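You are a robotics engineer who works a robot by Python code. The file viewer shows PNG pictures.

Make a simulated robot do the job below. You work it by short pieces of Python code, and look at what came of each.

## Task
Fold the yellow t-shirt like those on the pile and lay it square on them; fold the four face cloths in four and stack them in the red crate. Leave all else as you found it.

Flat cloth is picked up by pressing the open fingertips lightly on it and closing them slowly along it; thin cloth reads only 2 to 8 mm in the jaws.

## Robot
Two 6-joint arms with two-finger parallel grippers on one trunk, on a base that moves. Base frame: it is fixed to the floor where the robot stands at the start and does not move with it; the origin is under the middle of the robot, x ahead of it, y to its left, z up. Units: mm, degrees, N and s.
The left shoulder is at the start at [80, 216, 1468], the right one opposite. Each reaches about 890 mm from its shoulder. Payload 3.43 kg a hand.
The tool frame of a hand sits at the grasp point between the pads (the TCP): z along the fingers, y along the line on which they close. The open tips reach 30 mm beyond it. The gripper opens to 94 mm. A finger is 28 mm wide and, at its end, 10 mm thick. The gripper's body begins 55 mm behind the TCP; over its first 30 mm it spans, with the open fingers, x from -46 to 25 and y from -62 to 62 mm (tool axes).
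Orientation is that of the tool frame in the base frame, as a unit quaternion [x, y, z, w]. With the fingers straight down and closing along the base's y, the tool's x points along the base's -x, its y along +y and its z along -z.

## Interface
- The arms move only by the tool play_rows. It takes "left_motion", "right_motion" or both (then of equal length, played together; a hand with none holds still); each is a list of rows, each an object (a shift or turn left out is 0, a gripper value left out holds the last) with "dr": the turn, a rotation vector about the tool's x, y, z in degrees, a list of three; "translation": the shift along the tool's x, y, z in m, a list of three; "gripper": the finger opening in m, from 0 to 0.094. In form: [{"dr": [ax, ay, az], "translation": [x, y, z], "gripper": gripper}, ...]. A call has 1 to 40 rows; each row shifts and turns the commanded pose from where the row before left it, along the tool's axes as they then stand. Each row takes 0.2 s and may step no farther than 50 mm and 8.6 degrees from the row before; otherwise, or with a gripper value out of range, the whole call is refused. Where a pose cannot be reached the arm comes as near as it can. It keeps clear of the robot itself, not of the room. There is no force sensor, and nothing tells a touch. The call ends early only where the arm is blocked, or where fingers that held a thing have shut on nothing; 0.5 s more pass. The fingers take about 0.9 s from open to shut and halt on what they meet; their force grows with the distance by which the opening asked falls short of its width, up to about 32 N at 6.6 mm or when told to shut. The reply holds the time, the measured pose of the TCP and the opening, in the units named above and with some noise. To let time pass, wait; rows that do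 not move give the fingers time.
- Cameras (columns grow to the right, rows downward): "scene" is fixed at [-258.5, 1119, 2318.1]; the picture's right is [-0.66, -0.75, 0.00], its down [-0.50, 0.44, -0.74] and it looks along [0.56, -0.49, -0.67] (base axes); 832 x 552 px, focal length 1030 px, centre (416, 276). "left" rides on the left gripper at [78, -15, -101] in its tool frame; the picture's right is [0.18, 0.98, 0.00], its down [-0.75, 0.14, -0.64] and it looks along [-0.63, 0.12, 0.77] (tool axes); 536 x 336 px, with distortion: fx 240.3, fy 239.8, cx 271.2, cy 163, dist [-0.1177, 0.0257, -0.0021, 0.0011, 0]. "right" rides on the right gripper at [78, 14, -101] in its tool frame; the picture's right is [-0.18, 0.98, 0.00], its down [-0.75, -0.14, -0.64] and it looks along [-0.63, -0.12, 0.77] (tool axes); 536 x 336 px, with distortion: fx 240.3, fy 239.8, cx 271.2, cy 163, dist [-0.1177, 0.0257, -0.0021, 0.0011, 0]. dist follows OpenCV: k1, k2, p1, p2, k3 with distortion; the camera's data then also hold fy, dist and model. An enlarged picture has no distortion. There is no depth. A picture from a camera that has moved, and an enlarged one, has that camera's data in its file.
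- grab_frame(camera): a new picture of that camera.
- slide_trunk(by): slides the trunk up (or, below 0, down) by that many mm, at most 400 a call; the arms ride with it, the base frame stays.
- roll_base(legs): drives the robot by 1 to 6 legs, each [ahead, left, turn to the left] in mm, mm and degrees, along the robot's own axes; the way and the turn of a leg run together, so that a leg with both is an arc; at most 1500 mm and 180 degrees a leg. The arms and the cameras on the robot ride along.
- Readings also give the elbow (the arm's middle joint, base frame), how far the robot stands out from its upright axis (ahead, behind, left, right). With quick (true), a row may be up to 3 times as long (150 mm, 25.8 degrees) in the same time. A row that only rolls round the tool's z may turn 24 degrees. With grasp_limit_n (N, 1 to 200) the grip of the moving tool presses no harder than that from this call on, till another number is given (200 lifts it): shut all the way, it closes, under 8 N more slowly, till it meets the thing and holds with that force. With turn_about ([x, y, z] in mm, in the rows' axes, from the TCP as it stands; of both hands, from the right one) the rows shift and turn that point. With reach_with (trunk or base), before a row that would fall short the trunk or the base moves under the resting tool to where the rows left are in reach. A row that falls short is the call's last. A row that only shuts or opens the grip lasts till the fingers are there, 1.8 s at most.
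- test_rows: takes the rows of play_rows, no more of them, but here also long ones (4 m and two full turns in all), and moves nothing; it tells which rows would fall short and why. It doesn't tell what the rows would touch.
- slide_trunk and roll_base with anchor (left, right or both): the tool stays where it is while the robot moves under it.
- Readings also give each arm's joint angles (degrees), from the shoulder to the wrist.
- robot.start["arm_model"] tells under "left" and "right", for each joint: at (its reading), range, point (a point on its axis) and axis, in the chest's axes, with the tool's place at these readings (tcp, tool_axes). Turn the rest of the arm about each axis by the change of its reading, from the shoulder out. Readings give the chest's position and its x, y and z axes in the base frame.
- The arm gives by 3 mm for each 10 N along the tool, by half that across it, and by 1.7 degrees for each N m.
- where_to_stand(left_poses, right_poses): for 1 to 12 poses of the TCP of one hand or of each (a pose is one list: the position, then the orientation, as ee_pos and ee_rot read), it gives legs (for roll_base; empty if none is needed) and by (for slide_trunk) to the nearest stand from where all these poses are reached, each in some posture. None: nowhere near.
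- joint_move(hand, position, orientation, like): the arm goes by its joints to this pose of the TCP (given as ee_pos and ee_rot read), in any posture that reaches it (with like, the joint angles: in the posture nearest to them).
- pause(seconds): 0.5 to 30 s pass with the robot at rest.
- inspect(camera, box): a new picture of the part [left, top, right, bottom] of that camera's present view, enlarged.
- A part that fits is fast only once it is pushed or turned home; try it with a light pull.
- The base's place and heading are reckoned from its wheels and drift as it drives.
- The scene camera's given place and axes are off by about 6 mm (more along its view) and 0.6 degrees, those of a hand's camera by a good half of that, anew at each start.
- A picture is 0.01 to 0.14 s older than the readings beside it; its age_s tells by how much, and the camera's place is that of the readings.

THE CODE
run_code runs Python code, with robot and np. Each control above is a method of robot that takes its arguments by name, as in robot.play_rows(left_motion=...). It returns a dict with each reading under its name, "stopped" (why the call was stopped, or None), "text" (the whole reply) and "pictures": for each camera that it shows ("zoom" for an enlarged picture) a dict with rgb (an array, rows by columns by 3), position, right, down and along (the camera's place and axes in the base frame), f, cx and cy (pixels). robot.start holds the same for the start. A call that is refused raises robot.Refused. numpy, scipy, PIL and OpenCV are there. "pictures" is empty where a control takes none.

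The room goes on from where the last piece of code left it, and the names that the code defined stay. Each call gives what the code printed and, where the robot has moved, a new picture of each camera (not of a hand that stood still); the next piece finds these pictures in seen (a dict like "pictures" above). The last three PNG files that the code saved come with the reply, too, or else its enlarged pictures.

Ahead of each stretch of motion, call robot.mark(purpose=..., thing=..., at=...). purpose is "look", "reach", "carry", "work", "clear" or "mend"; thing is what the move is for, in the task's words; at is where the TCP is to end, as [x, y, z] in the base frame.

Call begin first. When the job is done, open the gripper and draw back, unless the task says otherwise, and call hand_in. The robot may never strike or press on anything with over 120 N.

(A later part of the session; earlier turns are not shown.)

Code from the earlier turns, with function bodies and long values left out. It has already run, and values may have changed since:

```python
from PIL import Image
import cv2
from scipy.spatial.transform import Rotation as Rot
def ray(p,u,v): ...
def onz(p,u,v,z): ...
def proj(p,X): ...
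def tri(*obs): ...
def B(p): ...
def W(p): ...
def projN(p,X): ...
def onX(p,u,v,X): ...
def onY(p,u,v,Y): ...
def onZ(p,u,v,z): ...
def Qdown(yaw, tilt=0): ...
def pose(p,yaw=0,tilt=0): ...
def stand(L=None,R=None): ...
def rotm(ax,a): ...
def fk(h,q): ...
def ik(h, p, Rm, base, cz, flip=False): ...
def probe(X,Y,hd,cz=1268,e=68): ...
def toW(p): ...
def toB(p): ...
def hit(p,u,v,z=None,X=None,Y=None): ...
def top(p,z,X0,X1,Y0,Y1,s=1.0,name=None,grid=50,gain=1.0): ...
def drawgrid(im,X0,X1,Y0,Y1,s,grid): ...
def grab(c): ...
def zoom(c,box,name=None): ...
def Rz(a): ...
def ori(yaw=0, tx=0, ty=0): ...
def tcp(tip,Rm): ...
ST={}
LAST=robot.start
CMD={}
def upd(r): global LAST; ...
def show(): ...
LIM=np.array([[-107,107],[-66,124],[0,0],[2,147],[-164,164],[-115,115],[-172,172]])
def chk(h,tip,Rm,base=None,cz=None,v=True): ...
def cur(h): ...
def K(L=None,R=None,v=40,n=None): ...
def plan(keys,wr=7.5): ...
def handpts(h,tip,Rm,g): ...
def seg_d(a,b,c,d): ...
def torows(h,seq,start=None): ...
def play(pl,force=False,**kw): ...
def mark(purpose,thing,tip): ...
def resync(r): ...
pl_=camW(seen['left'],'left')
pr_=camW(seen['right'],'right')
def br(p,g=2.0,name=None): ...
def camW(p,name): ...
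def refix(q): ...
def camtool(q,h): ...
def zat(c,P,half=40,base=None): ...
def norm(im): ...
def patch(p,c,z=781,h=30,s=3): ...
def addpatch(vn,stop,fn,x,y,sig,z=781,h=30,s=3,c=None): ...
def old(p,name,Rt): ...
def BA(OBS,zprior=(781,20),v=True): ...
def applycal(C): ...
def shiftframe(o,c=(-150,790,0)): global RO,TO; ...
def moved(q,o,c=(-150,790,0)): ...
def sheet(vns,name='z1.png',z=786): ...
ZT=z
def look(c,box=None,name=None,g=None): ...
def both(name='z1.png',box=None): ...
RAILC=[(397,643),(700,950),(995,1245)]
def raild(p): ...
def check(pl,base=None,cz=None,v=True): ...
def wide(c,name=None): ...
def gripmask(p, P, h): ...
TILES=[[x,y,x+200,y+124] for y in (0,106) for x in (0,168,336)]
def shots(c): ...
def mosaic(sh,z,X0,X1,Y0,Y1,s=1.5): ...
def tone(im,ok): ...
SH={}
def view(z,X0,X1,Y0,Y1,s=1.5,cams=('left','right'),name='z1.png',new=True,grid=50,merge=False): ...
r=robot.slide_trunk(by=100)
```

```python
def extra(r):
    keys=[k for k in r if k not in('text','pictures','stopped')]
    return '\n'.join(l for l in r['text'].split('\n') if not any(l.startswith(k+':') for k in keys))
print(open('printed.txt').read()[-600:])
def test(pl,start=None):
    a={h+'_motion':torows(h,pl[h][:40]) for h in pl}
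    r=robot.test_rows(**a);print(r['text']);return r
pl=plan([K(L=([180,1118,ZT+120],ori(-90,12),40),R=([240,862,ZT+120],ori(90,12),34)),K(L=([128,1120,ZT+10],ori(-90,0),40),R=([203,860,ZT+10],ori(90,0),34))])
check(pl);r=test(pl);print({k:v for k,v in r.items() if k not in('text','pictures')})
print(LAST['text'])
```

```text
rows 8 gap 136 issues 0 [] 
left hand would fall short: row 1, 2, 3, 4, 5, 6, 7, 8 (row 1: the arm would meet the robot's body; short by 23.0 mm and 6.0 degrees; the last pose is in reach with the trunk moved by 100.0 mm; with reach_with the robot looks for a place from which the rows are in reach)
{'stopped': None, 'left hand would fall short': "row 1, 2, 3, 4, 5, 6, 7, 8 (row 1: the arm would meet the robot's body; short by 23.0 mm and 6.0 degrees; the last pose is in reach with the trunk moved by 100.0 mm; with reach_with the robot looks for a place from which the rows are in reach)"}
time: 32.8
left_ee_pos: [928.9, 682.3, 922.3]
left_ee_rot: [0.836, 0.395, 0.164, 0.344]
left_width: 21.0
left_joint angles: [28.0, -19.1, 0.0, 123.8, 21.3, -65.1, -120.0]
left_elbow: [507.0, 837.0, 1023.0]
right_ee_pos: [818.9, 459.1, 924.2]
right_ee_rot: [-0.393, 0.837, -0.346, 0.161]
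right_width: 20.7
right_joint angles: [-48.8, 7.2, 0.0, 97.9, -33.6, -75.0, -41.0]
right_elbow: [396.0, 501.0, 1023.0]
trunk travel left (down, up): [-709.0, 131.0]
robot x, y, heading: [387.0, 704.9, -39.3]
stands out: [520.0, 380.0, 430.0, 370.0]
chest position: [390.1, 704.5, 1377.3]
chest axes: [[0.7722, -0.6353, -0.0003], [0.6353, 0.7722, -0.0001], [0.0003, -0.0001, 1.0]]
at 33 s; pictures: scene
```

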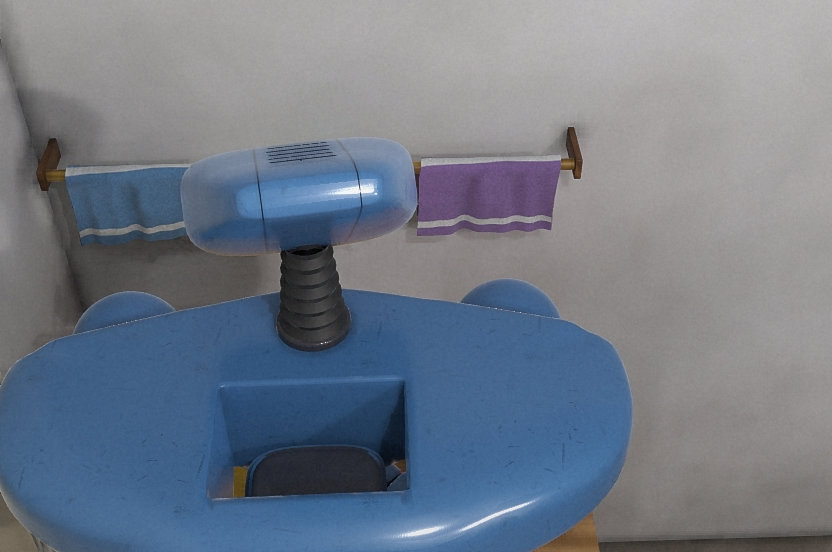

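```python
def play(pl,force=False,**kw):
    m=check(pl,v=False)
    if m:
        print('issues',len(m),m[:4],m[-2:])
        if not force: raise RuntimeError('plan has issues')
    N=len(next(iter(pl.values())));nch=int(np.ceil(N/40));sz=int(np.ceil(N/nch))
    for h in pl:
        rr=torows(h,pl[h]);mx=max(np.linalg.norm(r['translation']) for r in rr)
        if mx>(0.15 if kw.get('quick') else 0.05): raise RuntimeError('step too long %f'%mx)
    for i in range(0,N,sz):
        a={h+'_motion':torows(h,pl[h][i:i+sz]) for h in pl}
        t=robot.test_rows(**a)
        if 'fall short' in t['text'] and not force: raise RuntimeError(t['text'])
        r=robot.play_rows(**a,**kw);upd(r)
        for h in pl:
            tip,Rm,g=pl[h][min(i+sz,N)-1];CMD[h]=(tcp(tip,Rm),Rm,g)
        ex=[k for k in r if k not in robot.start]
        if ex: print({k:r[k] for k in ex})
        far=max(np.linalg.norm(ST[h][0]-CMD[h][0]) for h in pl)
        if r['stopped'] or far>12:
            print('STOPPED',r['stopped'],far,r['text'][-500:])
            for h in pl: CMD[h]=(ST[h][0],ST[h][1],CMD[h][2])
            raise RuntimeError('ended early')
    print('rows',N,' | '.join('%s err %s rot %.1f w %.1f'%(h,ST[h][0]-CMD[h][0],np.degrees(Rot.from_matrix(ST[h][1].T@CMD[h][1]).magnitude()),ST[h][2]) for h in pl))
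    return r
mark('reach','yellow t-shirt',[131,1120,ZT])
r=robot.roll_base(legs=[[-45,10,0]]);resync(r);show()
play(plan([K(L=([170,1122,ZT+125],ori(-90,12),38),R=([225,862,ZT+125],ori(90,12),32))]))
view(ZT+3,50,450,780,1250,1.6)
```

```text
left tip [ 253.1 1122.6  902.2] z [0.71, 0.0, -0.71] w 21.0 q [28.2, -19.1, 0.0, 123.8, 21.6, -65.1, -120.3]
right tip [311.  880.  905.1] z [0.71, -0.0, -0.7] w 20.7 q [-48.9, 7.1, 0.0, 98.0, -33.8, -74.8, -40.9]
base [-198.2  795.2    0.2] cz 1377.3 t 34.3 stopped None out [520.0, 400.0, 430.0, 370.0]
{"left joints allow a turn about the tool's z of": [60.0, -280.0], "right joints allow a turn about the tool's z of": [220.0, -120.0]}
rows 5 left err [ 2.8 -1.5 -0.6] rot 0.3 w 39.0 | right err [ 2.8 -0.6 -1. ] rot 0.3 w 32.7
at 36 s; pictures: scene, right, left, z1.png
```

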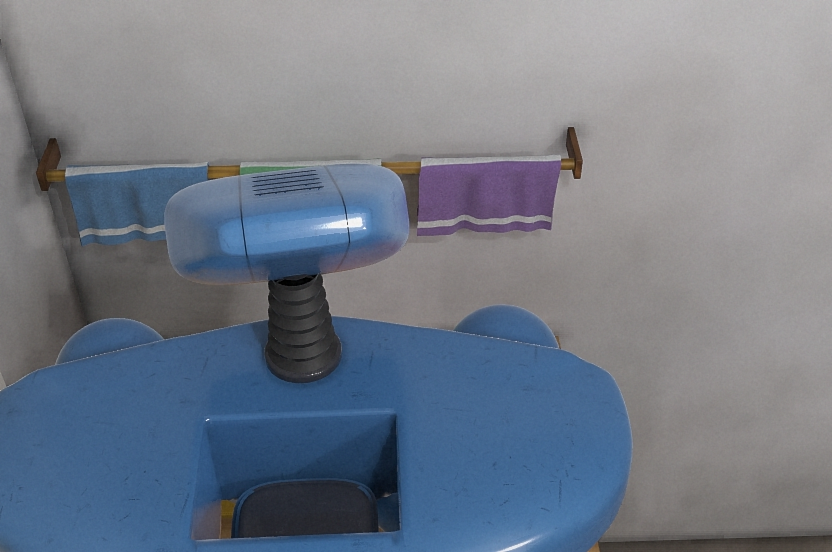

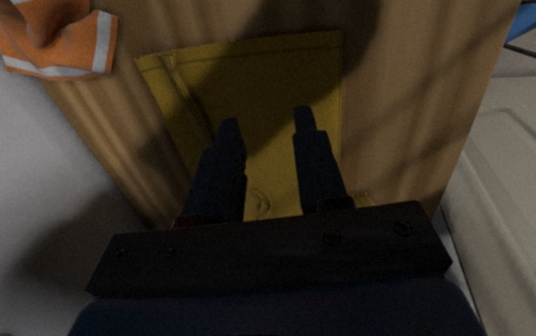

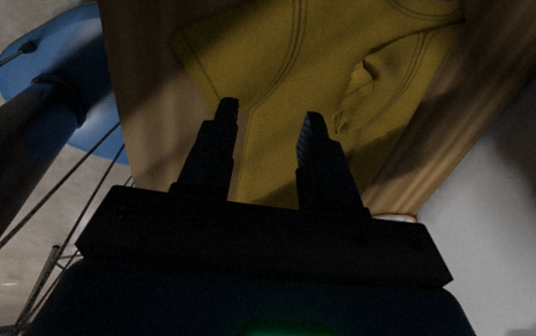

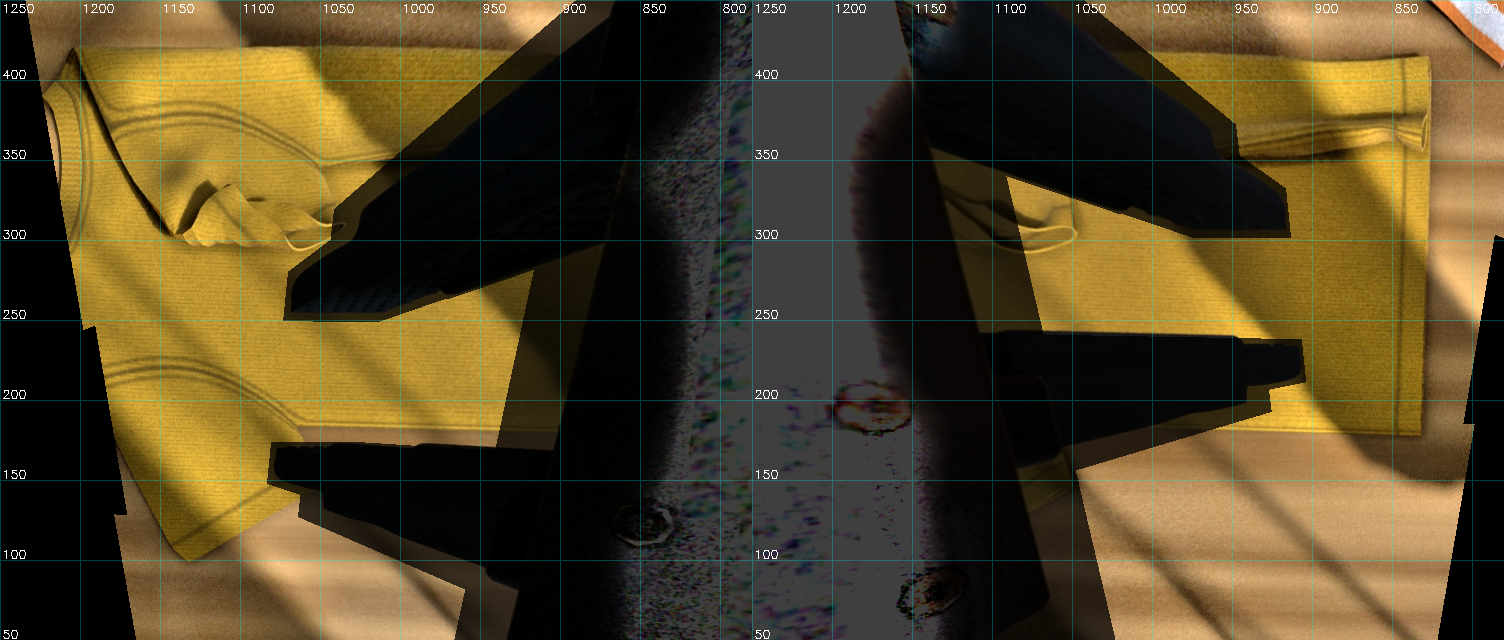

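```python
def sync():
    for h in ('left','right'): CMD[h]=(ST[h][0],ST[h][1],CMD[h][2])
sync()
ZP=780.3
play(plan([K(L=([134,1124,ZT+25],ori(-90,0)),R=([199,858,ZT+25],ori(90,0)),v=35),K(L=([133,1124,ZP],None),R=([198,858,ZP],None),n=4)]))
show()
mark('work','yellow t-shirt',[334,1124,ZT+20])
play(plan([K(L=(None,None,0),R=(None,None,0),n=8),K(n=1)]))
both('z2.png')
assert ST['left'][2]>1.5 and ST['right'][2]>1.5
play(plan([K(L=([160,1124,ZT+56],ori(-90,-6)),R=([205,858,ZT+23],ori(90,-8)),n=3),
           K(L=([235,1124,ZT+82],ori(-90,-14)),R=([228,858,ZT+34],ori(90,-17)),n=4),
           K(L=([298,1124,ZT+57],ori(-90,-21)),R=([248,858,ZT+27],ori(90,-24)),n=3),
           K(L=([332,1124,ZT+18],ori(-90,-25)),R=([258,858,ZT+15],ori(90,-28)),n=3)]))
show();view(ZT+4,150,450,780,1250,1.6);both('z3.png',[60,0,480,260])
```

```text
{"left joints allow a turn about the tool's z of": [50.0, -280.0], "right joints allow a turn about the tool's z of": [220.0, -120.0]}
rows 7 left err [ 0.3 -0.2  2.1] rot 0.3 w 28.5 | right err [ 0.8 -0.   1.8] rot 0.4 w 28.8
left tip [ 133.3 1123.9  782.4] z [-0.0, 0.0, -1.0] w 28.5 q [24.4, -13.1, 0.0, 109.9, -0.1, -96.9, -114.4]
right tip [199.  858.  782.1] z [0.0, 0.0, -1.0] w 28.8 q [-41.7, 9.9, 0.0, 84.9, -0.2, -94.7, -47.9]
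base [-194.8  793.5    0.2] cz 1377.4 t 38.0 stopped None out [450.0, 400.0, 430.0, 370.0]
{"left joints allow a turn about the tool's z of": [50.0, -280.0], "right joints allow a turn about the tool's z of": [220.0, -120.0]}
rows 9 left err [ 0.4 -0.1  2.1] rot 0.4 w 3.9 | right err [ 0.7 -0.1  2. ] rot 0.4 w 4.2
issues 7 [(3, 'left', 'lim', [(5, -116)]), (4, 'left', 'lim', [(5, -119)]), (5, 'left', 'lim', [(5, -120)]), (6, 'left', 'lim', [(5, -121)])] [(8, 'left', 'lim', [(5, -118)]), (9, 'left', 'lim', [(5, -115)])]
Traceback (most recent call last):
  File "code29", line 12, in <module>
    play(plan([K(L=([160,1124,ZT+56],ori(-90,-6)),R=([205,858,ZT+23],ori(90,-8)),n=3),
    ~~~~^^^^^^^^^^^^^^^^^^^^^^^^^^^^^^^^^^^^^^^^^^^^^^^^^^^^^^^^^^^^^^^^^^^^^^^^^^^^^^
  File "code28", line 6, in play
    if not force: raise RuntimeError('plan has issues')
                  ^^^^^^^^^^^^^^^^^^^^^^^^^^^^^^^^^^^^^
RuntimeError: plan has issues
at 42 s; pictures: scene, right, left, z2.png
```

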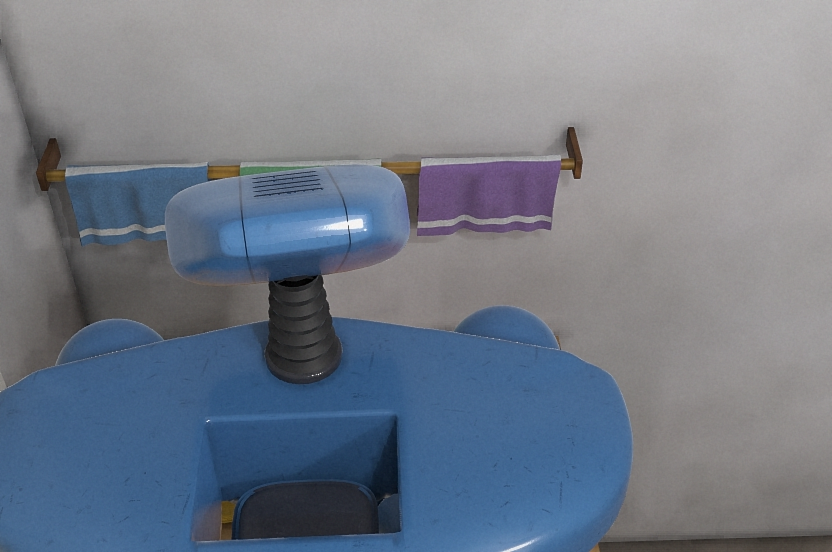

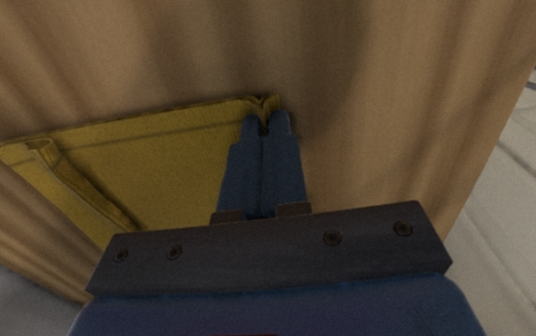

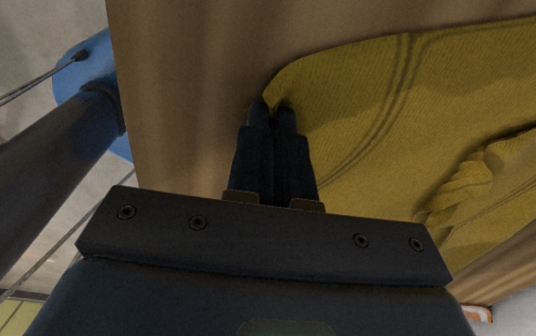

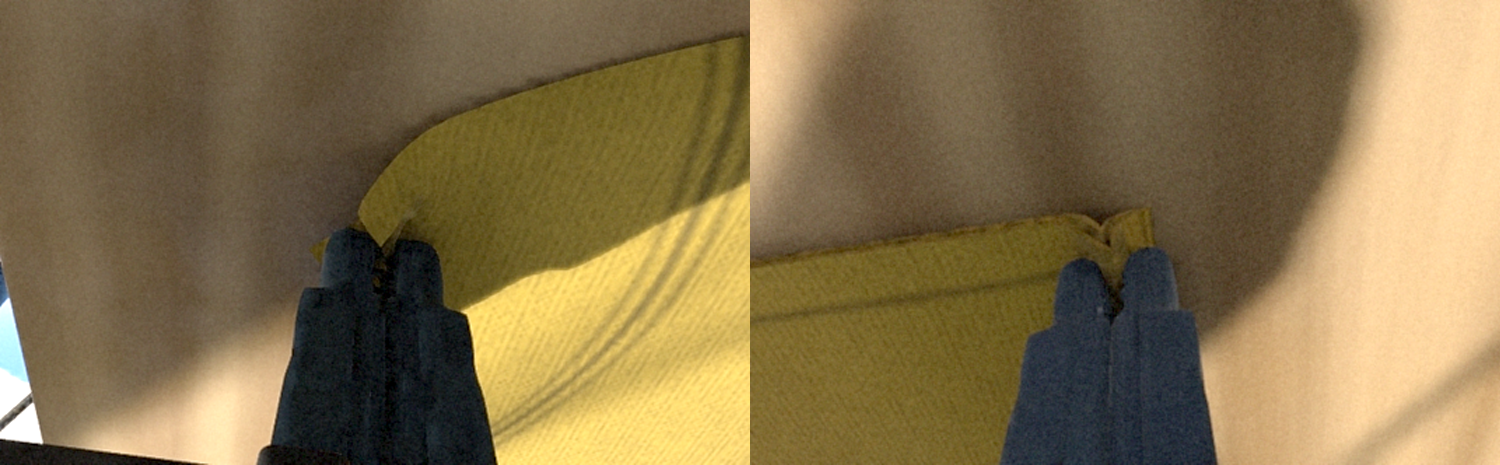

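```python
def torows(h,seq,start=None):
    p,Rm,g0=start or CMD.get(h,ST[h]);rows=[]
    for tip,R2,g in seq:
        p2=tcp(tip,R2)
        row=dict(translation=(Rm.T@(p2-p)/1000).tolist(),dr=np.degrees(Rot.from_matrix(Rm.T@R2).as_rotvec()).tolist())
        gl=seq[-1][2]
        if abs(g-g0)>=3.2 and (abs(g-gl)<1e-6 or abs(g-gl)>=3.2): row['gripper']=round(float(np.clip(g,0,94))/1000,4);g0=g
        rows.append(row);p,Rm=p2,R2
    return rows
_play0=play
view(ZT+3,150,450,780,1250,1.6,name='z2.png')
play(plan([K(L=([160,1124,ZT+56],ori(-90,0)),R=([205,858,ZT+23],ori(90,-4)),n=3),
           K(L=([240,1124,ZT+82],ori(-90,-5)),R=([231,858,ZT+34],ori(90,-11)),n=4),
           K(L=([305,1124,ZT+57],ori(-90,-14)),R=([253,858,ZT+27],ori(90,-18)),n=3),
           K(L=([341,1124,ZT+18],ori(-90,-21)),R=([263,858,ZT+15],ori(90,-26)),n=3)]))
show();view(ZT+4,150,450,780,1250,1.6);both('z3.png',[60,0,480,260])
```

```text
issues 2 [(6, 'left', 'lim', [(5, -115)]), (7, 'left', 'lim', [(5, -115)])] [(6, 'left', 'lim', [(5, -115)]), (7, 'left', 'lim', [(5, -115)])]
Traceback (most recent call last):
  File "code30", line 13, in <module>
    play(plan([K(L=([160,1124,ZT+56],ori(-90,0)),R=([205,858,ZT+23],ori(90,-4)),n=3),
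    ~~~~^^^^^^^^^^^^^^^^^^^^^^^^^^^^^^^^^^^^^^^^^^^^^^^^^^^^^^^^^^^^^^^^^^^^^^^^^^^^^
  File "code28", line 6, in play
    if not force: raise RuntimeError('plan has issues')
                  ^^^^^^^^^^^^^^^^^^^^^^^^^^^^^^^^^^^^^
RuntimeError: plan has issues
at 42 s; pictures: z2.png
```

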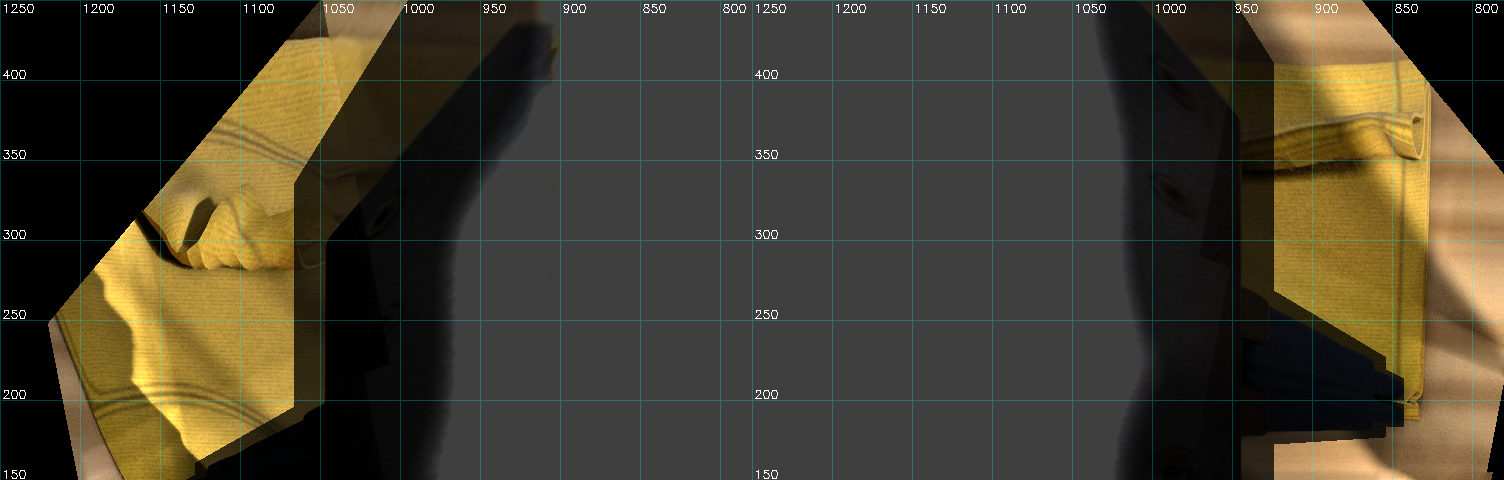

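```python
play(plan([K(L=([160,1124,ZT+54],ori(-90,0)),R=([205,858,ZT+23],ori(90,-4)),n=3),
           K(L=([240,1124,ZT+78],ori(-90,-2)),R=([231,858,ZT+34],ori(90,-11)),n=4),
           K(L=([305,1124,ZT+57],ori(-90,-12)),R=([253,858,ZT+27],ori(90,-18)),n=3),
           K(L=([339,1124,ZT+22],ori(-90,-21)),R=([262,858,ZT+15],ori(90,-26)),n=3)]))
show();view(ZT+4,150,450,780,1250,1.6);both('z3.png',[60,0,480,260])
```

```text
{"left joints allow a turn about the tool's z of": [70.0, -270.0], "right joints allow a turn about the tool's z of": [230.0, -110.0]}
rows 13 left err [0.1 1.3 0.1] rot 0.7 w 3.9 | right err [-0.2 -0.3  0.5] rot 0.4 w 4.2
left tip [ 339.3 1125.1  802.9] z [-0.35, -0.01, -0.94] w 3.9 q [12.0, 35.4, 0.0, 46.6, -4.1, -102.2, -102.0]
right tip [262.  857.7 796.3] z [-0.43, 0.0, -0.9] w 4.2 q [-30.0, 37.7, 0.0, 39.8, 12.9, -99.7, -59.9]
base [-194.6  794.2    0.2] cz 1377.3 t 45.4 stopped None out [670.0, 400.0, 430.0, 370.0]
at 47 s; pictures: scene, right, left, z1.png, z3.png
```

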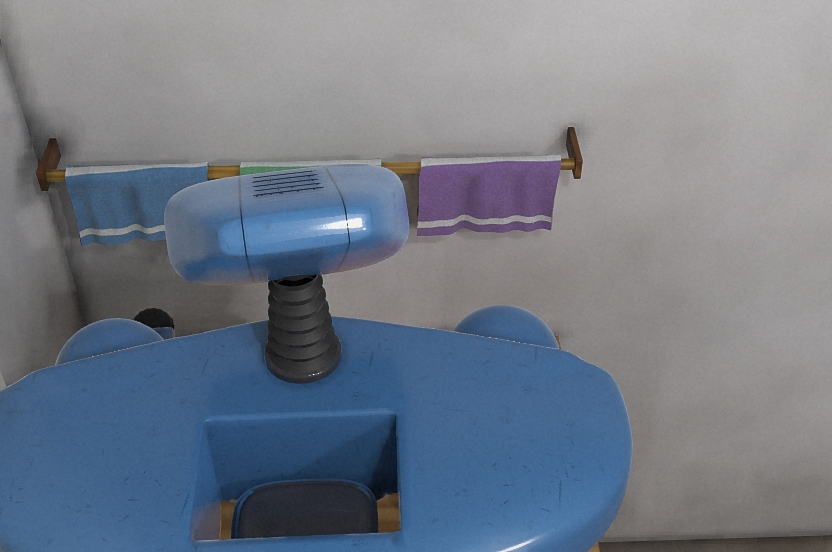

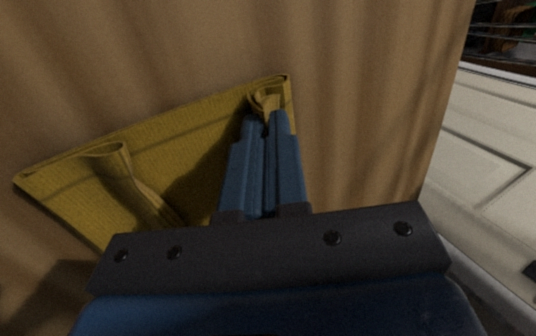

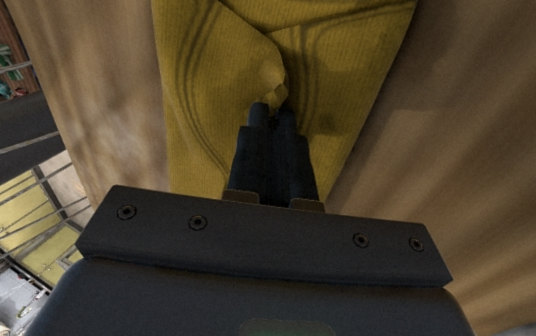

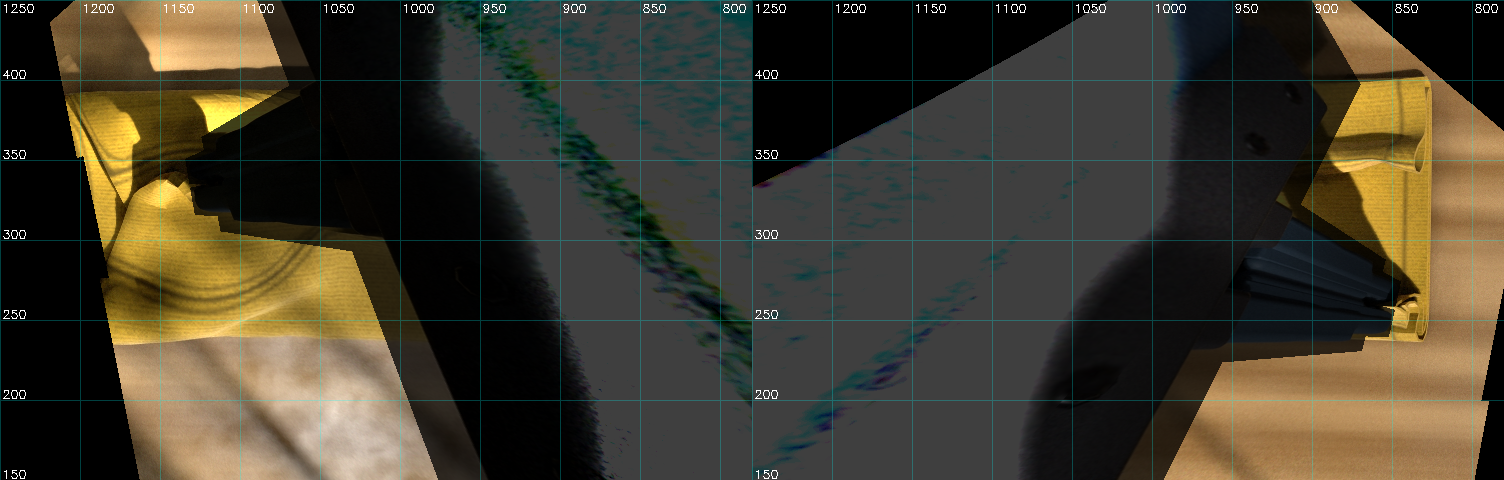

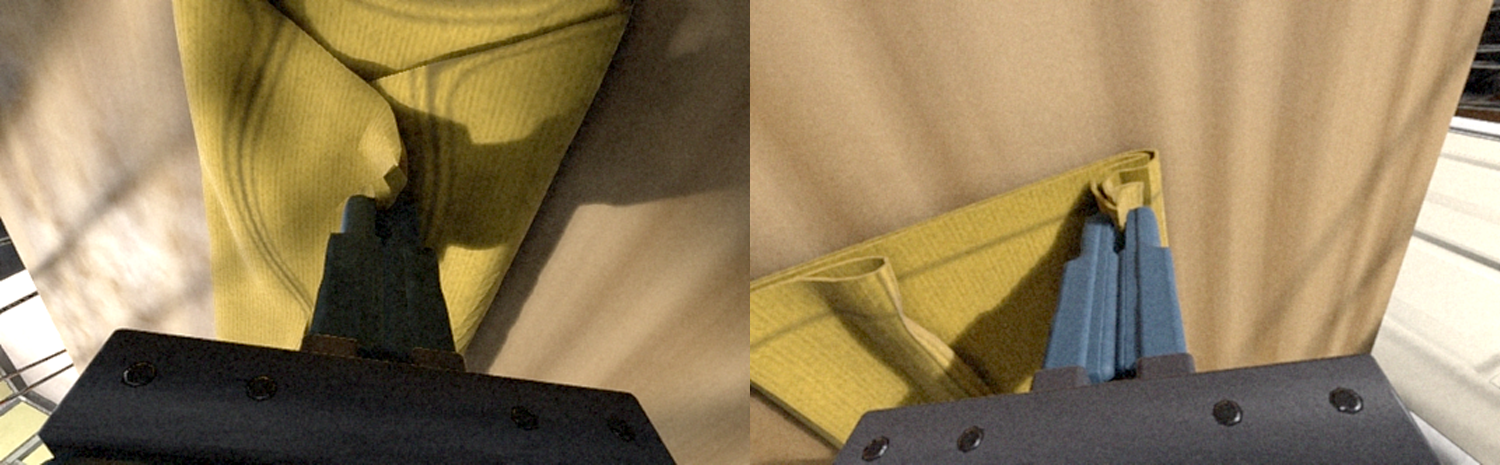

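```python
view(ZT+5,210,430,1000,1230,4,cams=('left',),new=False,grid=20)
print(SH['left'][0]['position'])
```

```text
[ 373.5 1202.4  929.3]
at 47 s; pictures: z1.png
```

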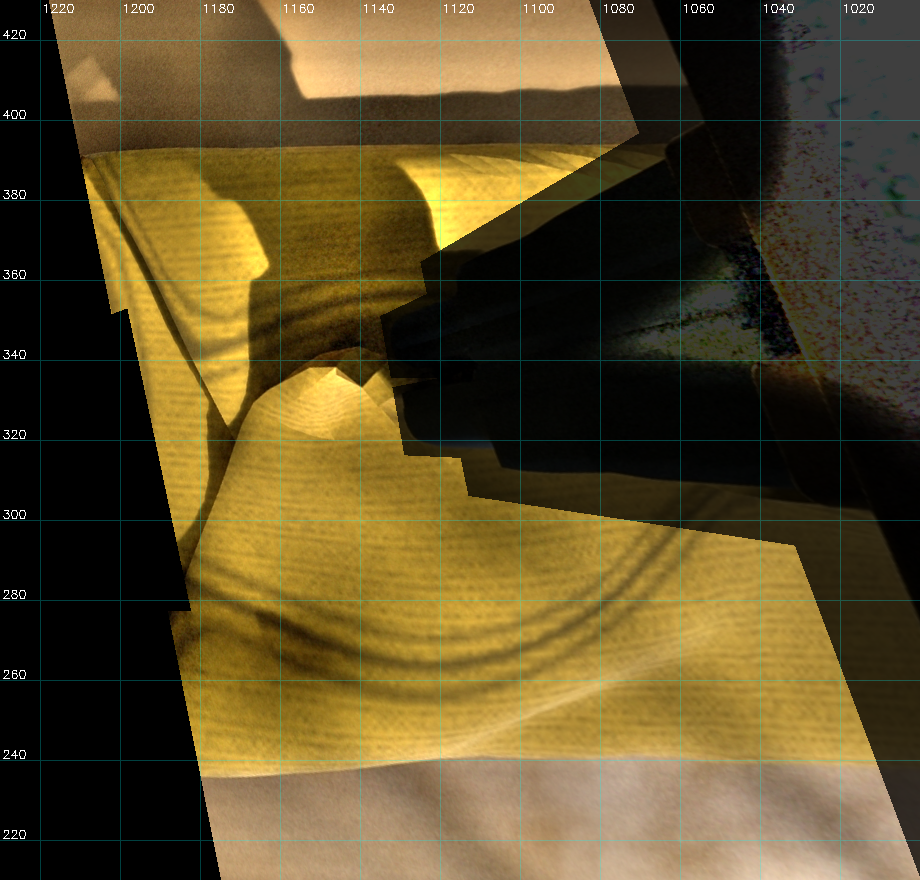

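```python
mark('clear','yellow t-shirt',[330,1150,ZT+130])
play(plan([K(L=([330,1124,ZT+17],None),R=([259,858,ZT+14],None),n=2),K(L=(None,None,18),R=(None,None,18),n=1),K(n=2),
           K(L=([350,1124,ZT+24],ori(-90,-18)),R=([284,858,ZT+20],ori(90,-22)),n=3),
           K(L=([360,1135,ZT+70],ori(-90,-8)),R=([305,860,ZT+60],ori(90,-10)),n=2),
           K(L=([330,1175,ZT+150],ori(-90,8),40),R=([320,880,ZT+150],ori(90,8),40),n=3)]))
show();view(ZT+6,180,460,790,1260,1.6)
```

```text
{"left joints allow a turn about the tool's z of": [60.0, -280.0], "right joints allow a turn about the tool's z of": [220.0, -110.0]}
rows 13 left err [-1.6  1.6 -0.1] rot 0.4 w 39.9 | right err [-1.3 -0.3  0.8] rot 0.3 w 40.2
left tip [ 328.5 1176.5  930.8] z [0.14, -0.01, -0.99] w 39.9 q [22.0, 17.9, 0.0, 100.8, 3.6, -111.1, -110.6]
right tip [318.6 879.7 931.7] z [0.14, -0.0, -0.99] w 40.2 q [-36.8, 26.5, 0.0, 87.4, -5.0, -107.5, -54.6]
base [-194.1  794.4    0.2] cz 1377.3 t 55.2 stopped None out [560.0, 400.0, 490.0, 370.0]
at 55 s; pictures: scene, right, left, z1.png
```

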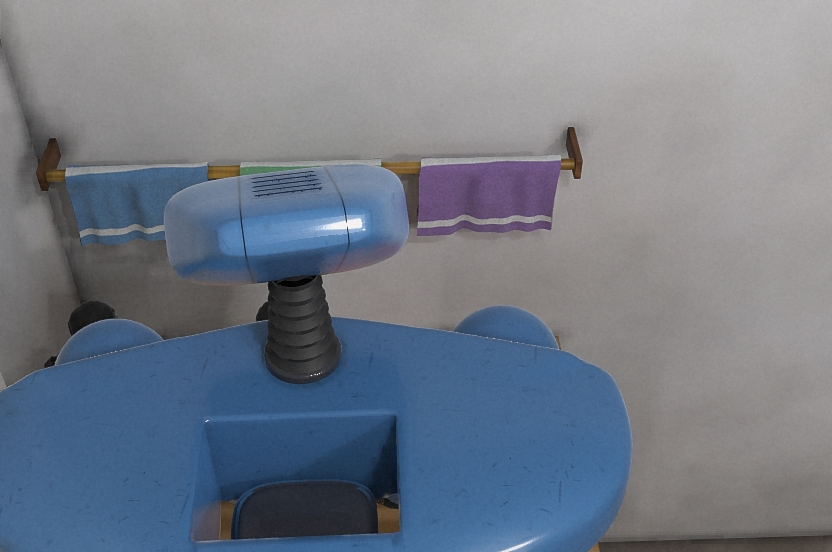

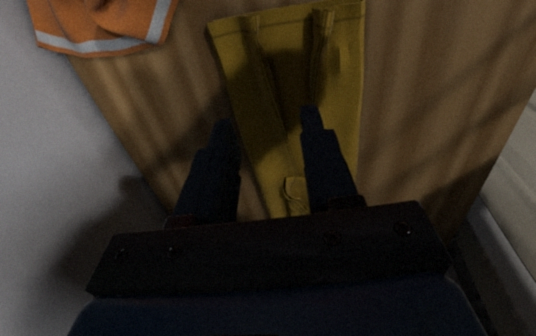

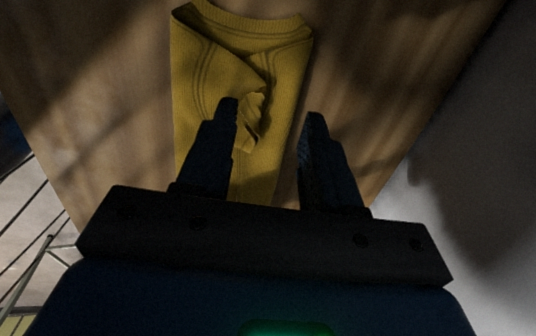

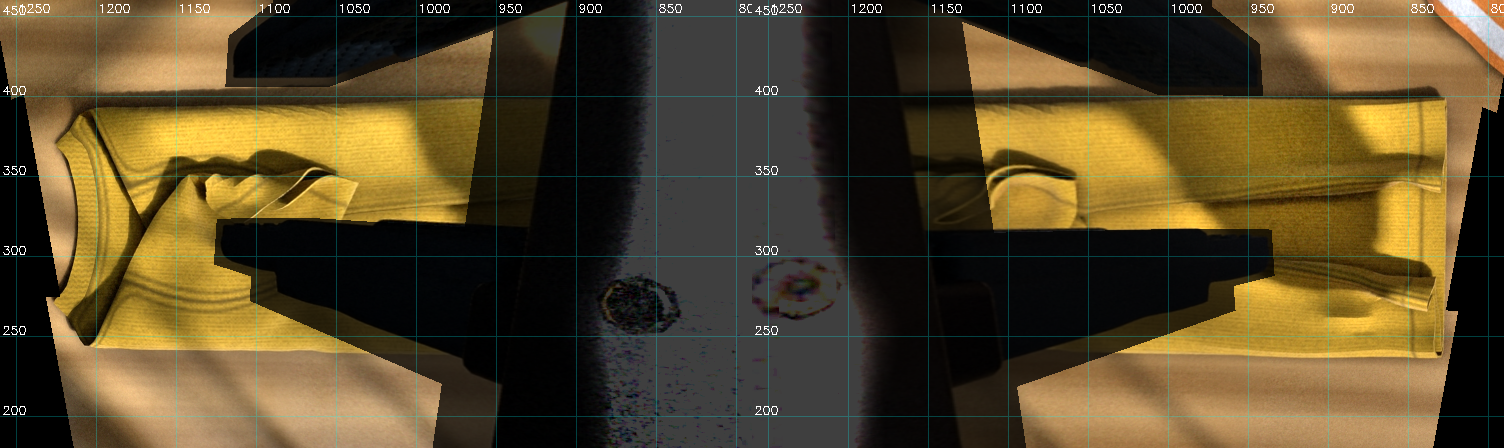

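```python
from scipy.spatial.distance import cdist
def spheres(h,tip,Rm,g,base,cz):
    r=ik(h,tcp(tip,Rm),Rm,base,cz)
    if r is None: return None
    q,el,w=r;s=1 if h=='left' else -1;t=tcp(tip,Rm)
    sh=Rz(base[2])@np.array([79.7,215.6*s,0])+[base[0],base[1],cz]
    P=[];Rr=[]
    for a in np.linspace(0.3,1,6): P.append(sh+a*(el-sh));Rr.append(52)
    for a in np.linspace(0.12,1,11): P.append(el+a*(w-el));Rr.append(44 if a<0.4 else 40)
    loc=[(0,0,-170,40),(0,0,-140,42),(0,0,-115,42),(88,-17*s,-113,24),(55,-10*s,-125,14)]
    loc+=[(x,y,z,19) for x in(-30,9) for y in(-47,-16,16,47) for z in(-72,-95)]
    loc+=[(0,y*(g/2+7),z,15) for y in(-1,1) for z in(-40,-15,15)]
    loc=np.array(loc,float)
    return q,el,w,np.vstack([P,t+loc[:,:3]@Rm.T]),np.concatenate([Rr,loc[:,3]])
CRATE=[(120,345,380,660,850)]
def envgap(S,Rr):
    out={}
    out['wall']=(618-S[:,0]-Rr).min();out['lwall']=(1306-S[:,1]-Rr).min()
    def boxd(lo,hi,sl=slice(None)): return (np.linalg.norm(S[sl]-np.clip(S[sl],lo,hi),axis=1)-Rr[sl]).min()
    out['door']=boxd([-900,1210,0],[35,1400,2000])
    out['table']=boxd([35,345,700],[612,1300,ZT],slice(0,-6))
    x0,x1,y0,y1,zt=CRATE[0]
    out['crate']=min(boxd([x0,y0,700],[x0+6,y1,zt]),boxd([x1-6,y0,700],[x1,y1,zt]),boxd([x0,y0,700],[x1,y0+6,zt]),boxd([x0,y1-6,700],[x1,y1,zt]))
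    out['rail']=min(boxd([523,365,1261],[549,1280,1287]),boxd([517,358,1255],[620,374,1294]),boxd([517,1270,1255],[620,1286,1294]))
    if RAILC: out['cloths']=min(boxd([515,y0,1128],[560,y1,1285]) for y0,y1 in RAILC)
    return out
def evalpose(L,R,base,cz):
    G={};S={}
    for h,x in (('left',L),('right',R)):
        r=spheres(h,x[0],x[1],x[2] if len(x)>2 and x[2] is not None else 30,base,cz)
        if r is None: G[h[0]+'reach']=-99;continue
        q,el,w,P,Rr=r;S[h]=(P,Rr)
        G[h[0]+'lim']=3*min(min(q[j]-LIM[j,0],LIM[j,1]-q[j]) for j in (0,1,3,4,5,6))
        G[h[0]+'ext']=3*(q[3]-20)
        e=Rz(-base[2])@(el-[base[0],base[1],0]);G[h[0]+'body']=max(abs(e[1])-180,e[0]-110)
        for k,v in envgap(P,Rr).items(): G[h[0]+k]=v
    if len(S)==2: G['arms']=(cdist(S['left'][0],S['right'][0])-S['left'][1][:,None]-S['right'][1][None]).min()
    return G
def worst(G,n=3): return [(k,round(v)) for k,v in sorted(G.items(),key=lambda x:x[1])[:n]]
def seqA(drag,txl=8):
    o=[]
    o.append((([254,852,ZT],ori(0,txl)),([382,852,ZT],ori(180,0))))
    o.append((([244,852-drag,ZT+15],ori(0,txl+8,-25)),([372,852-drag,ZT+15],ori(180,0,5))))
    o.append((([244,1010-drag,ZT+140],ori(0,txl+8,-15)),([372,1010-drag,ZT+140],ori(180,5,0))))
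    o.append((([244,1170-drag,ZT+25],ori(0,txl,-28)),([372,1170-drag,ZT+25],ori(180,0,-18))))
    o.append((([252,1185-drag,ZT],ori(0,txl,0)),([366,1185-drag,ZT],ori(180,0,0))))
    return o
res=[]
for drag in (60,100,130):
  for bx in (-130,-170):
    for by in (720,760,800):
      for hd in (10,20,30):
        for cz in (1250,1300,1340,1377):
            w=[worst(evalpose(L,R,(bx,by,hd),cz),1)[0]+(i,) for i,(L,R) in enumerate(seqA(drag))]
            res.append((min(x[1] for x in w),drag,bx,by,hd,cz,sorted(w,key=lambda x:x[1])[:3]))
for x in sorted(res,reverse=True)[:14]: print(x)
```

```text
(-3, 100, -130, 800, 30, 1377, [('rlim', -3, 2), ('rext', -3, 3), ('arms', 2, 0)])
(-4, 130, -170, 800, 30, 1377, [('arms', -4, 0), ('rlim', 0, 2), ('rlim', 1, 1)])
(-6, 130, -130, 800, 30, 1377, [('rlim', -6, 2), ('arms', 2, 0), ('rlim', 4, 1)])
(-18, 130, -130, 800, 20, 1340, [('rlim', -18, 2), ('lbody', 2, 1), ('arms', 6, 0)])
(-19, 130, -170, 800, 30, 1340, [('rlim', -19, 2), ('arms', -4, 0), ('rlim', 3, 1)])
(-21, 130, -130, 760, 30, 1340, [('rlim', -21, 2), ('lbody', 9, 1), ('arms', 14, 0)])
(-22, 100, -130, 800, 30, 1340, [('rlim', -22, 2), ('arms', 3, 0), ('lbody', 10, 1)])
(-25, 130, -130, 800, 30, 1340, [('rlim', -25, 2), ('arms', 3, 0), ('rlim', 6, 1)])
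(-29, 130, -170, 800, 20, 1300, [('rlim', -29, 2), ('rext', -3, 3), ('arms', -2, 0)])
(-34, 130, -170, 760, 30, 1300, [('rlim', -34, 2), ('arms', 5, 0), ('rlim', 11, 1)])
(-34, 100, -130, 800, 20, 1300, [('rlim', -34, 2), ('rext', -5, 3), ('lbody', 1, 1)])
(-35, 100, -170, 800, 30, 1300, [('rlim', -35, 2), ('arms', -6, 0), ('rlim', 10, 1)])
(-37, 100, -130, 760, 30, 1300, [('rlim', -37, 2), ('lbody', 8, 1), ('arms', 11, 0)])
(-37, 60, -130, 800, 30, 1300, [('rlim', -37, 2), ('arms', 0, 0), ('lbody', 8, 1)])
at 55 s; pictures: none, as the robot has not moved
```

```python
def plane(p,a,b):
    o,d1=ray(p,*a);_,d2=ray(p,*b);n=np.cross(d1,d2);return o,n/np.linalg.norm(n)
for la,ra in [((0,119.5),(536,77)),((0,181),(536,117))]:
    o1,n1=plane(pl_,(108,45),la);o2,n2=plane(pr_,(434,44),ra)
    for z_ in (291,700,780,1000):
        X=np.linalg.solve(np.array([n1,n2,[0,0,1]]),[n1@o1,n2@o2,z_]);print(z_,X-[-376,697,0],end=' ; ')
    print()
def seqA(drag):
    o=[]
    o.append((([254,852,ZT],ori(0,8)),([382,852,ZT],ori(180,0))))
    o.append((([244,852-drag,ZT+15],ori(0,12,-22)),([372,852-drag,ZT+15],ori(180,5,8))))
    o.append((([244,1010-drag,ZT+140],ori(0,18,-15)),([372,1010-drag,ZT+140],ori(180,8,6))))
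    o.append((([244,1170-drag,ZT+25],ori(0,8,-28)),([372,1170-drag,ZT+25],ori(180,0,-16))))
    o.append((([252,1185-drag,ZT],ori(0,5,0)),([366,1185-drag,ZT],ori(180,0,0))))
    return o
res=[]
for drag in (100,130):
  for bx in (-130,-150):
    for by in (740,760,780,800):
      for hd in (15,20,25,30):
        for cz in (1320,1350,1377):
            w=[worst(evalpose(L,R,(bx,by,hd),cz),1)[0]+(i,) for i,(L,R) in enumerate(seqA(drag))]
            res.append((min(x[1] for x in w),drag,bx,by,hd,cz,sorted(w,key=lambda x:x[1])[:4]))
for x in sorted(res,reverse=True)[:12]: print(x)
```

```text
291 [227.1 110.9 291. ] ; 700 [ 78.8  78.8 700. ] ; 780 [ 49.8  72.5 780. ] ; 1000 [ -30.    55.2 1000. ] ; 
291 [227.3 111.9 291. ] ; 700 [173.6  88.5 700. ] ; 780 [163.1  83.9 780. ] ; 1000 [ 134.2   71.3 1000. ] ; 
(8, 130, -130, 780, 30, 1377, [('arms', 8, 0), ('lbody', 8, 2), ('rlim', 10, 1), ('arms', 25, 4)])
(5, 130, -150, 780, 30, 1377, [('arms', 5, 0), ('rlim', 8, 1), ('rlim', 14, 2), ('rext', 19, 3)])
(4, 130, -130, 800, 25, 1377, [('arms', 4, 0), ('rlim', 6, 1), ('lbody', 11, 2), ('arms', 25, 4)])
(2, 130, -130, 800, 20, 1350, [('rlim', 2, 2), ('arms', 5, 0), ('lbody', 13, 1), ('lbody', 24, 4)])
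(2, 130, -150, 760, 30, 1350, [('rlim', 2, 2), ('arms', 10, 0), ('rext', 15, 3), ('rcrate', 18, 1)])
(2, 100, -130, 800, 30, 1377, [('arms', 2, 0), ('lbody', 8, 2), ('rlim', 15, 1), ('arms', 25, 4)])
(2, 100, -130, 800, 25, 1350, [('rlim', 2, 2), ('arms', 4, 0), ('lbody', 14, 1), ('rext', 14, 3)])
(1, 130, -130, 780, 25, 1350, [('rlim', 1, 2), ('arms', 10, 0), ('lbody', 15, 1), ('arms', 25, 4)])
(1, 130, -150, 800, 25, 1377, [('arms', 1, 0), ('rext', 1, 3), ('rlim', 4, 1), ('lbody', 13, 2)])
(1, 130, -150, 800, 25, 1350, [('arms', 1, 0), ('rlim', 1, 2), ('rlim', 6, 1), ('arms', 24, 4)])
(0, 130, -150, 780, 30, 1350, [('rlim', 0, 2), ('arms', 5, 0), ('rlim', 9, 1), ('arms', 25, 4)])
(0, 100, -130, 780, 30, 1350, [('rlim', 0, 2), ('arms', 8, 0), ('lbody', 17, 1), ('rext', 25, 3)])
at 55 s; pictures: none, as the robot has not moved
```

```python
def stayX(hd,gap=18): 
    a=np.radians(hd);return 35-gap-4-167*np.cos(a)-86*abs(np.sin(a))
def seqA(drag,dx):
    o=[]
    o.append((([254,852,ZT],ori(0,10)),([382,852,ZT],ori(180,0))))
    o.append((([254+dx,852-drag,ZT+15],ori(0,12,-22)),([382+dx,852-drag,ZT+15],ori(180,8,10))))
    o.append((([254+dx,1010-drag,ZT+130],ori(0,18,-15)),([382+dx,1010-drag,ZT+130],ori(180,10,8))))
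    o.append((([254+dx*.6,1170-drag,ZT+25],ori(0,8,-28)),([382+dx*.6,1170-drag,ZT+25],ori(180,3,-14))))
    o.append((([262+dx*.6,1185-drag,ZT],ori(0,5,0)),([376+dx*.6,1185-drag,ZT],ori(180,0,0))))
    return o
res=[]
for drag,dx in ((130,-15),(100,-15)):
    for by in (720,740,760,780,800):
      for hd in (10,15,20,25,30,35):
        bx=round(stayX(hd))
        for cz in (1290,1320,1350,1377):
            w=[worst(evalpose(L,R,(bx,by,hd),cz),1)[0]+(i,) for i,(L,R) in enumerate(seqA(drag,dx))]
            res.append((min(x[1] for x in w),drag,bx,by,hd,cz,sorted(w,key=lambda x:x[1])[:4]))
for x in sorted(res,reverse=True)[:12]: print(x)
```

```text
(13, 130, -173, 740, 35, 1350, [('arms', 13, 0), ('rcrate', 14, 1), ('rlim', 16, 2), ('arms', 25, 4)])
(10, 130, -175, 760, 30, 1350, [('arms', 10, 0), ('rext', 12, 3), ('rcrate', 14, 1), ('rlim', 17, 2)])
(8, 130, -173, 760, 35, 1350, [('arms', 8, 0), ('rlim', 8, 1), ('rlim', 14, 2), ('arms', 25, 4)])
(6, 130, -173, 760, 35, 1377, [('rlim', 6, 1), ('arms', 8, 0), ('arms', 25, 4), ('rlim', 29, 2)])
(4, 130, -175, 780, 30, 1350, [('arms', 4, 0), ('rlim', 5, 1), ('rlim', 16, 2), ('arms', 23, 4)])
(4, 130, -175, 740, 30, 1320, [('rlim', 4, 2), ('rext', 5, 3), ('rcrate', 14, 1), ('arms', 15, 0)])
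(3, 130, -173, 800, 20, 1320, [('arms', 3, 0), ('rlim', 5, 2), ('rlim', 9, 1), ('arms', 21, 4)])
(3, 130, -173, 720, 35, 1320, [('rlim', 3, 2), ('rcrate', 14, 1), ('arms', 18, 0), ('rext', 25, 3)])
(3, 130, -175, 780, 30, 1377, [('rlim', 3, 1), ('arms', 5, 0), ('rext', 16, 3), ('arms', 25, 4)])
(3, 130, -175, 780, 25, 1320, [('rlim', 3, 2), ('arms', 6, 0), ('rlim', 13, 1), ('arms', 23, 4)])
(3, 100, -173, 780, 35, 1377, [('arms', 3, 0), ('rext', 3, 3), ('rlim', 11, 1), ('arms', 25, 4)])
(3, 100, -175, 780, 30, 1320, [('rlim', 3, 2), ('arms', 4, 0), ('rlim', 21, 1), ('arms', 25, 4)])
at 55 s; pictures: none, as the robot has not moved
```

```python
def seqB(a=1):
    o=[]
    o.append((([500,440,1060],ori(-180,22,-58)),([386,440,1060],ori(0,22,-42))))
    o.append((([551,425,990],ori(-180,22,-56)),([437,425,990],ori(0,22,-36))))
    o.append((([551,520,920],ori(-180,22,-48)),([437,520,920],ori(0,22,-28))))
    o.append((([551,600,835],ori(-180,22,-42)),([437,600,835],ori(0,22,-24))))
    return o
res=[]
for by in (680,720,760,800):
      for hd in (-15,-25,-35,-45):
        bx=round(stayX(hd))
        for cz in (1290,1340,1377,1420):
            w=[worst(evalpose(L,R,(bx,by,hd),cz),1)[0]+(i,) for i,(L,R) in enumerate(seqB())]
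            res.append((min(x[1] for x in w),bx,by,hd,cz,sorted(w,key=lambda x:x[1])[:4]))
for x in sorted(res,reverse=True)[:10]: print(x)
for L,R in seqB(): print(worst(evalpose(L,R,(-173,760,-35),1377),6))
```

```text
(-24, -166, 800, -45, 1290, [('lcloths', -24, 0), ('lwall', 3, 1), ('lwall', 6, 2), ('lwall', 8, 3)])
(-24, -166, 760, -45, 1290, [('lcloths', -24, 0), ('lwall', 3, 1), ('lwall', 6, 2), ('lwall', 8, 3)])
(-24, -171, 800, -15, 1340, [('lcloths', -24, 0), ('llim', -2, 3), ('lwall', 3, 1), ('lwall', 6, 2)])
(-24, -171, 800, -15, 1290, [('lcloths', -24, 0), ('lwall', 3, 1), ('lwall', 6, 2), ('lwall', 8, 3)])
(-24, -171, 760, -15, 1377, [('lcloths', -24, 0), ('llim', -18, 3), ('llim', 1, 1), ('llim', 4, 2)])
(-24, -171, 760, -15, 1340, [('lcloths', -24, 0), ('llim', -6, 3), ('lwall', 3, 1), ('lwall', 6, 2)])
(-24, -171, 760, -15, 1290, [('lcloths', -24, 0), ('lwall', 3, 1), ('lwall', 6, 2), ('lwall', 8, 3)])
(-24, -171, 720, -15, 1420, [('lcloths', -24, 0), ('llim', -23, 1), ('llim', -23, 2), ('lext', 7, 3)])
(-24, -171, 720, -15, 1377, [('lcloths', -24, 0), ('llim', -15, 3), ('llim', 2, 2), ('lwall', 3, 1)])
(-24, -171, 720, -15, 1340, [('lcloths', -24, 0), ('llim', -12, 3), ('lwall', 3, 1), ('lwall', 6, 2)])
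[('lcloths', -24), ('arms', 10), ('lwall', 54), ('rlim', 63), ('llim', 74), ('lrail', 93)]
[('lwall', 3), ('lcloths', 4), ('arms', 9), ('llim', 39), ('rcloths', 76), ('rlim', 102)]
[('lwall', 6), ('arms', 10), ('llim', 21), ('lcloths', 39), ('rext', 90), ('rcrate', 99)]
[('rreach', -99), ('llim', -14), ('lwall', 8), ('ltable', 63), ('lcloths', 101), ('lbody', 122)]
at 55 s; pictures: none, as the robot has not moved
```

```python
def legto(X,Y,hd):
    b=ST['base'];d=Rz(-b[2])@np.array([X-b[0],Y-b[1],0]);a=hd-b[2];th=np.radians(a)
    V=np.eye(2) if abs(th)<1e-3 else np.array([[np.sin(th),-(1-np.cos(th))],[1-np.cos(th),np.sin(th)]])/th
    l=np.linalg.solve(V,d[:2]);return [float(l[0]),float(l[1]),float(a)]
def check(pl,base=None,cz=None,v=True,tol=0):
    N=len(next(iter(pl.values())));msgs=[];W_={};prev={}
    for i in range(N):
        x={h:(pl[h][i] if h in pl else cur(h)) for h in ('left','right')}
        G=evalpose(x['left'],x['right'],base or ST['base'],cz or ST['cz'])
        for k,val in G.items():
            if k!='arms' and {'l':'left','r':'right'}[k[0]] not in pl: continue
            if val<W_.get(k,(1e9,0))[0]: W_[k]=(round(val),i)
            if val<tol: msgs.append((i,k,round(val)))
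        for h in pl:
            r=ik(h,tcp(x[h][0],x[h][1]),x[h][1],base or ST['base'],cz or ST['cz'])
            if r is not None:
                if h in prev and np.abs(r[0]-prev[h]).max()>25: msgs.append((i,h,'jump'))
                prev[h]=r[0]
    if v: print('rows',N,sorted(W_.items(),key=lambda x:x[1][0])[:5],'issues',len(msgs),msgs[:3])
    return msgs
def play(pl,force=False,**kw):
    m=check(pl,v=False)
    if m:
        print('issues',len(m),m[:5],m[-2:])
        if not force: raise RuntimeError('plan has issues')
    N=len(next(iter(pl.values())));nch=int(np.ceil(N/40));sz=int(np.ceil(N/nch))
    for h in pl:
        rr=torows(h,pl[h]);mx=max(np.linalg.norm(r['translation']) for r in rr)
        if mx>(0.15 if kw.get('quick') else 0.05): raise RuntimeError('step too long %f'%mx)
    for i in range(0,N,sz):
        a={h+'_motion':torows(h,pl[h][i:i+sz]) for h in pl}
        t=robot.test_rows(**a)
        if 'fall short' in t['text']: raise RuntimeError(t['text'])
        r=robot.play_rows(**a,**kw);upd(r)
        for h in pl:
            tip,Rm,g=pl[h][min(i+sz,N)-1];CMD[h]=(tcp(tip,Rm),Rm,g)
        ex=[k for k in r if k not in robot.start and 'allow a turn' not in k]
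        if ex: print({k:r[k] for k in ex})
        far=max(np.linalg.norm(ST[h][0]-CMD[h][0]) for h in pl)
        if r['stopped'] or far>14:
            print('STOPPED',r['stopped'],far,r['text'][-500:])
            for h in pl: CMD[h]=(ST[h][0],ST[h][1],CMD[h][2])
            raise RuntimeError('ended early')
    print('rows',N,' | '.join('%s err %s rot %.1f w %.1f'%(h,ST[h][0]-CMD[h][0],np.degrees(Rot.from_matrix(ST[h][1].T@CMD[h][1]).magnitude()),ST[h][2]) for h in pl))
    return r
for hd in (0,11,22,33): print(worst(evalpose(cur('left'),cur('right'),(-194+19*hd/33,794-39*hd/33,hd),1377)))
mark('reach','yellow t-shirt',[382,852,ZT])
r=robot.roll_base(legs=[legto(-177,755,33)],anchor='both');resync(r);show();print(extra(r))
r=robot.slide_trunk(by=1347-ST['cz']);resync(r);show()
pl=plan([K(L=([250,900,ZT+110],ori(0,14,-5),36),R=([385,850,ZT+100],ori(180,3,3),36))]);check(pl)
```

```text
[('llim', 11), ('llwall', 19), ('rlim', 24)]
[('rlim', 12), ('llwall', 19), ('llim', 20)]
[('rlim', 3), ('llwall', 19), ('llim', 31)]
[('rlim', -4), ('llwall', 19), ('llim', 47)]
left tip [ 330.5 1172.9  931.3] z [0.13, -0.0, -0.99] w 39.9 q [-5.6, 32.1, 0.0, 78.0, 2.9, -102.8, -109.0]
right tip [318.3 876.4 931.2] z [0.14, 0.0, -0.99] w 40.2 q [-16.5, 13.0, 0.0, 107.9, -5.8, -114.9, -50.3]
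base [-182.9  761.8   25.6] cz 1377.3 t 59.3 stopped None out [680.0, 380.0, 370.0, 320.0]

left tip [ 330.6 1173.1  901.2] z [0.14, -0.0, -0.99] w 39.9 q [-5.6, 32.1, 0.0, 77.9, 2.9, -102.6, -109.0]
right tip [318.4 876.6 901.3] z [0.14, 0.0, -0.99] w 40.2 q [-16.5, 13.1, 0.0, 107.8, -5.8, -114.8, -50.3]
base [-183.6  761.9   25.6] cz 1347.6 t 60.4 stopped None out [680.0, 380.0, 370.0, 320.0]
rows 13 [('rlim', (3, 0)), ('llim', (24, 5)), ('llwall', (43, 0)), ('arms', (46, 12)), ('lbody', (57, 12))] issues 0 []
at 60 s; pictures: scene, right, left
```

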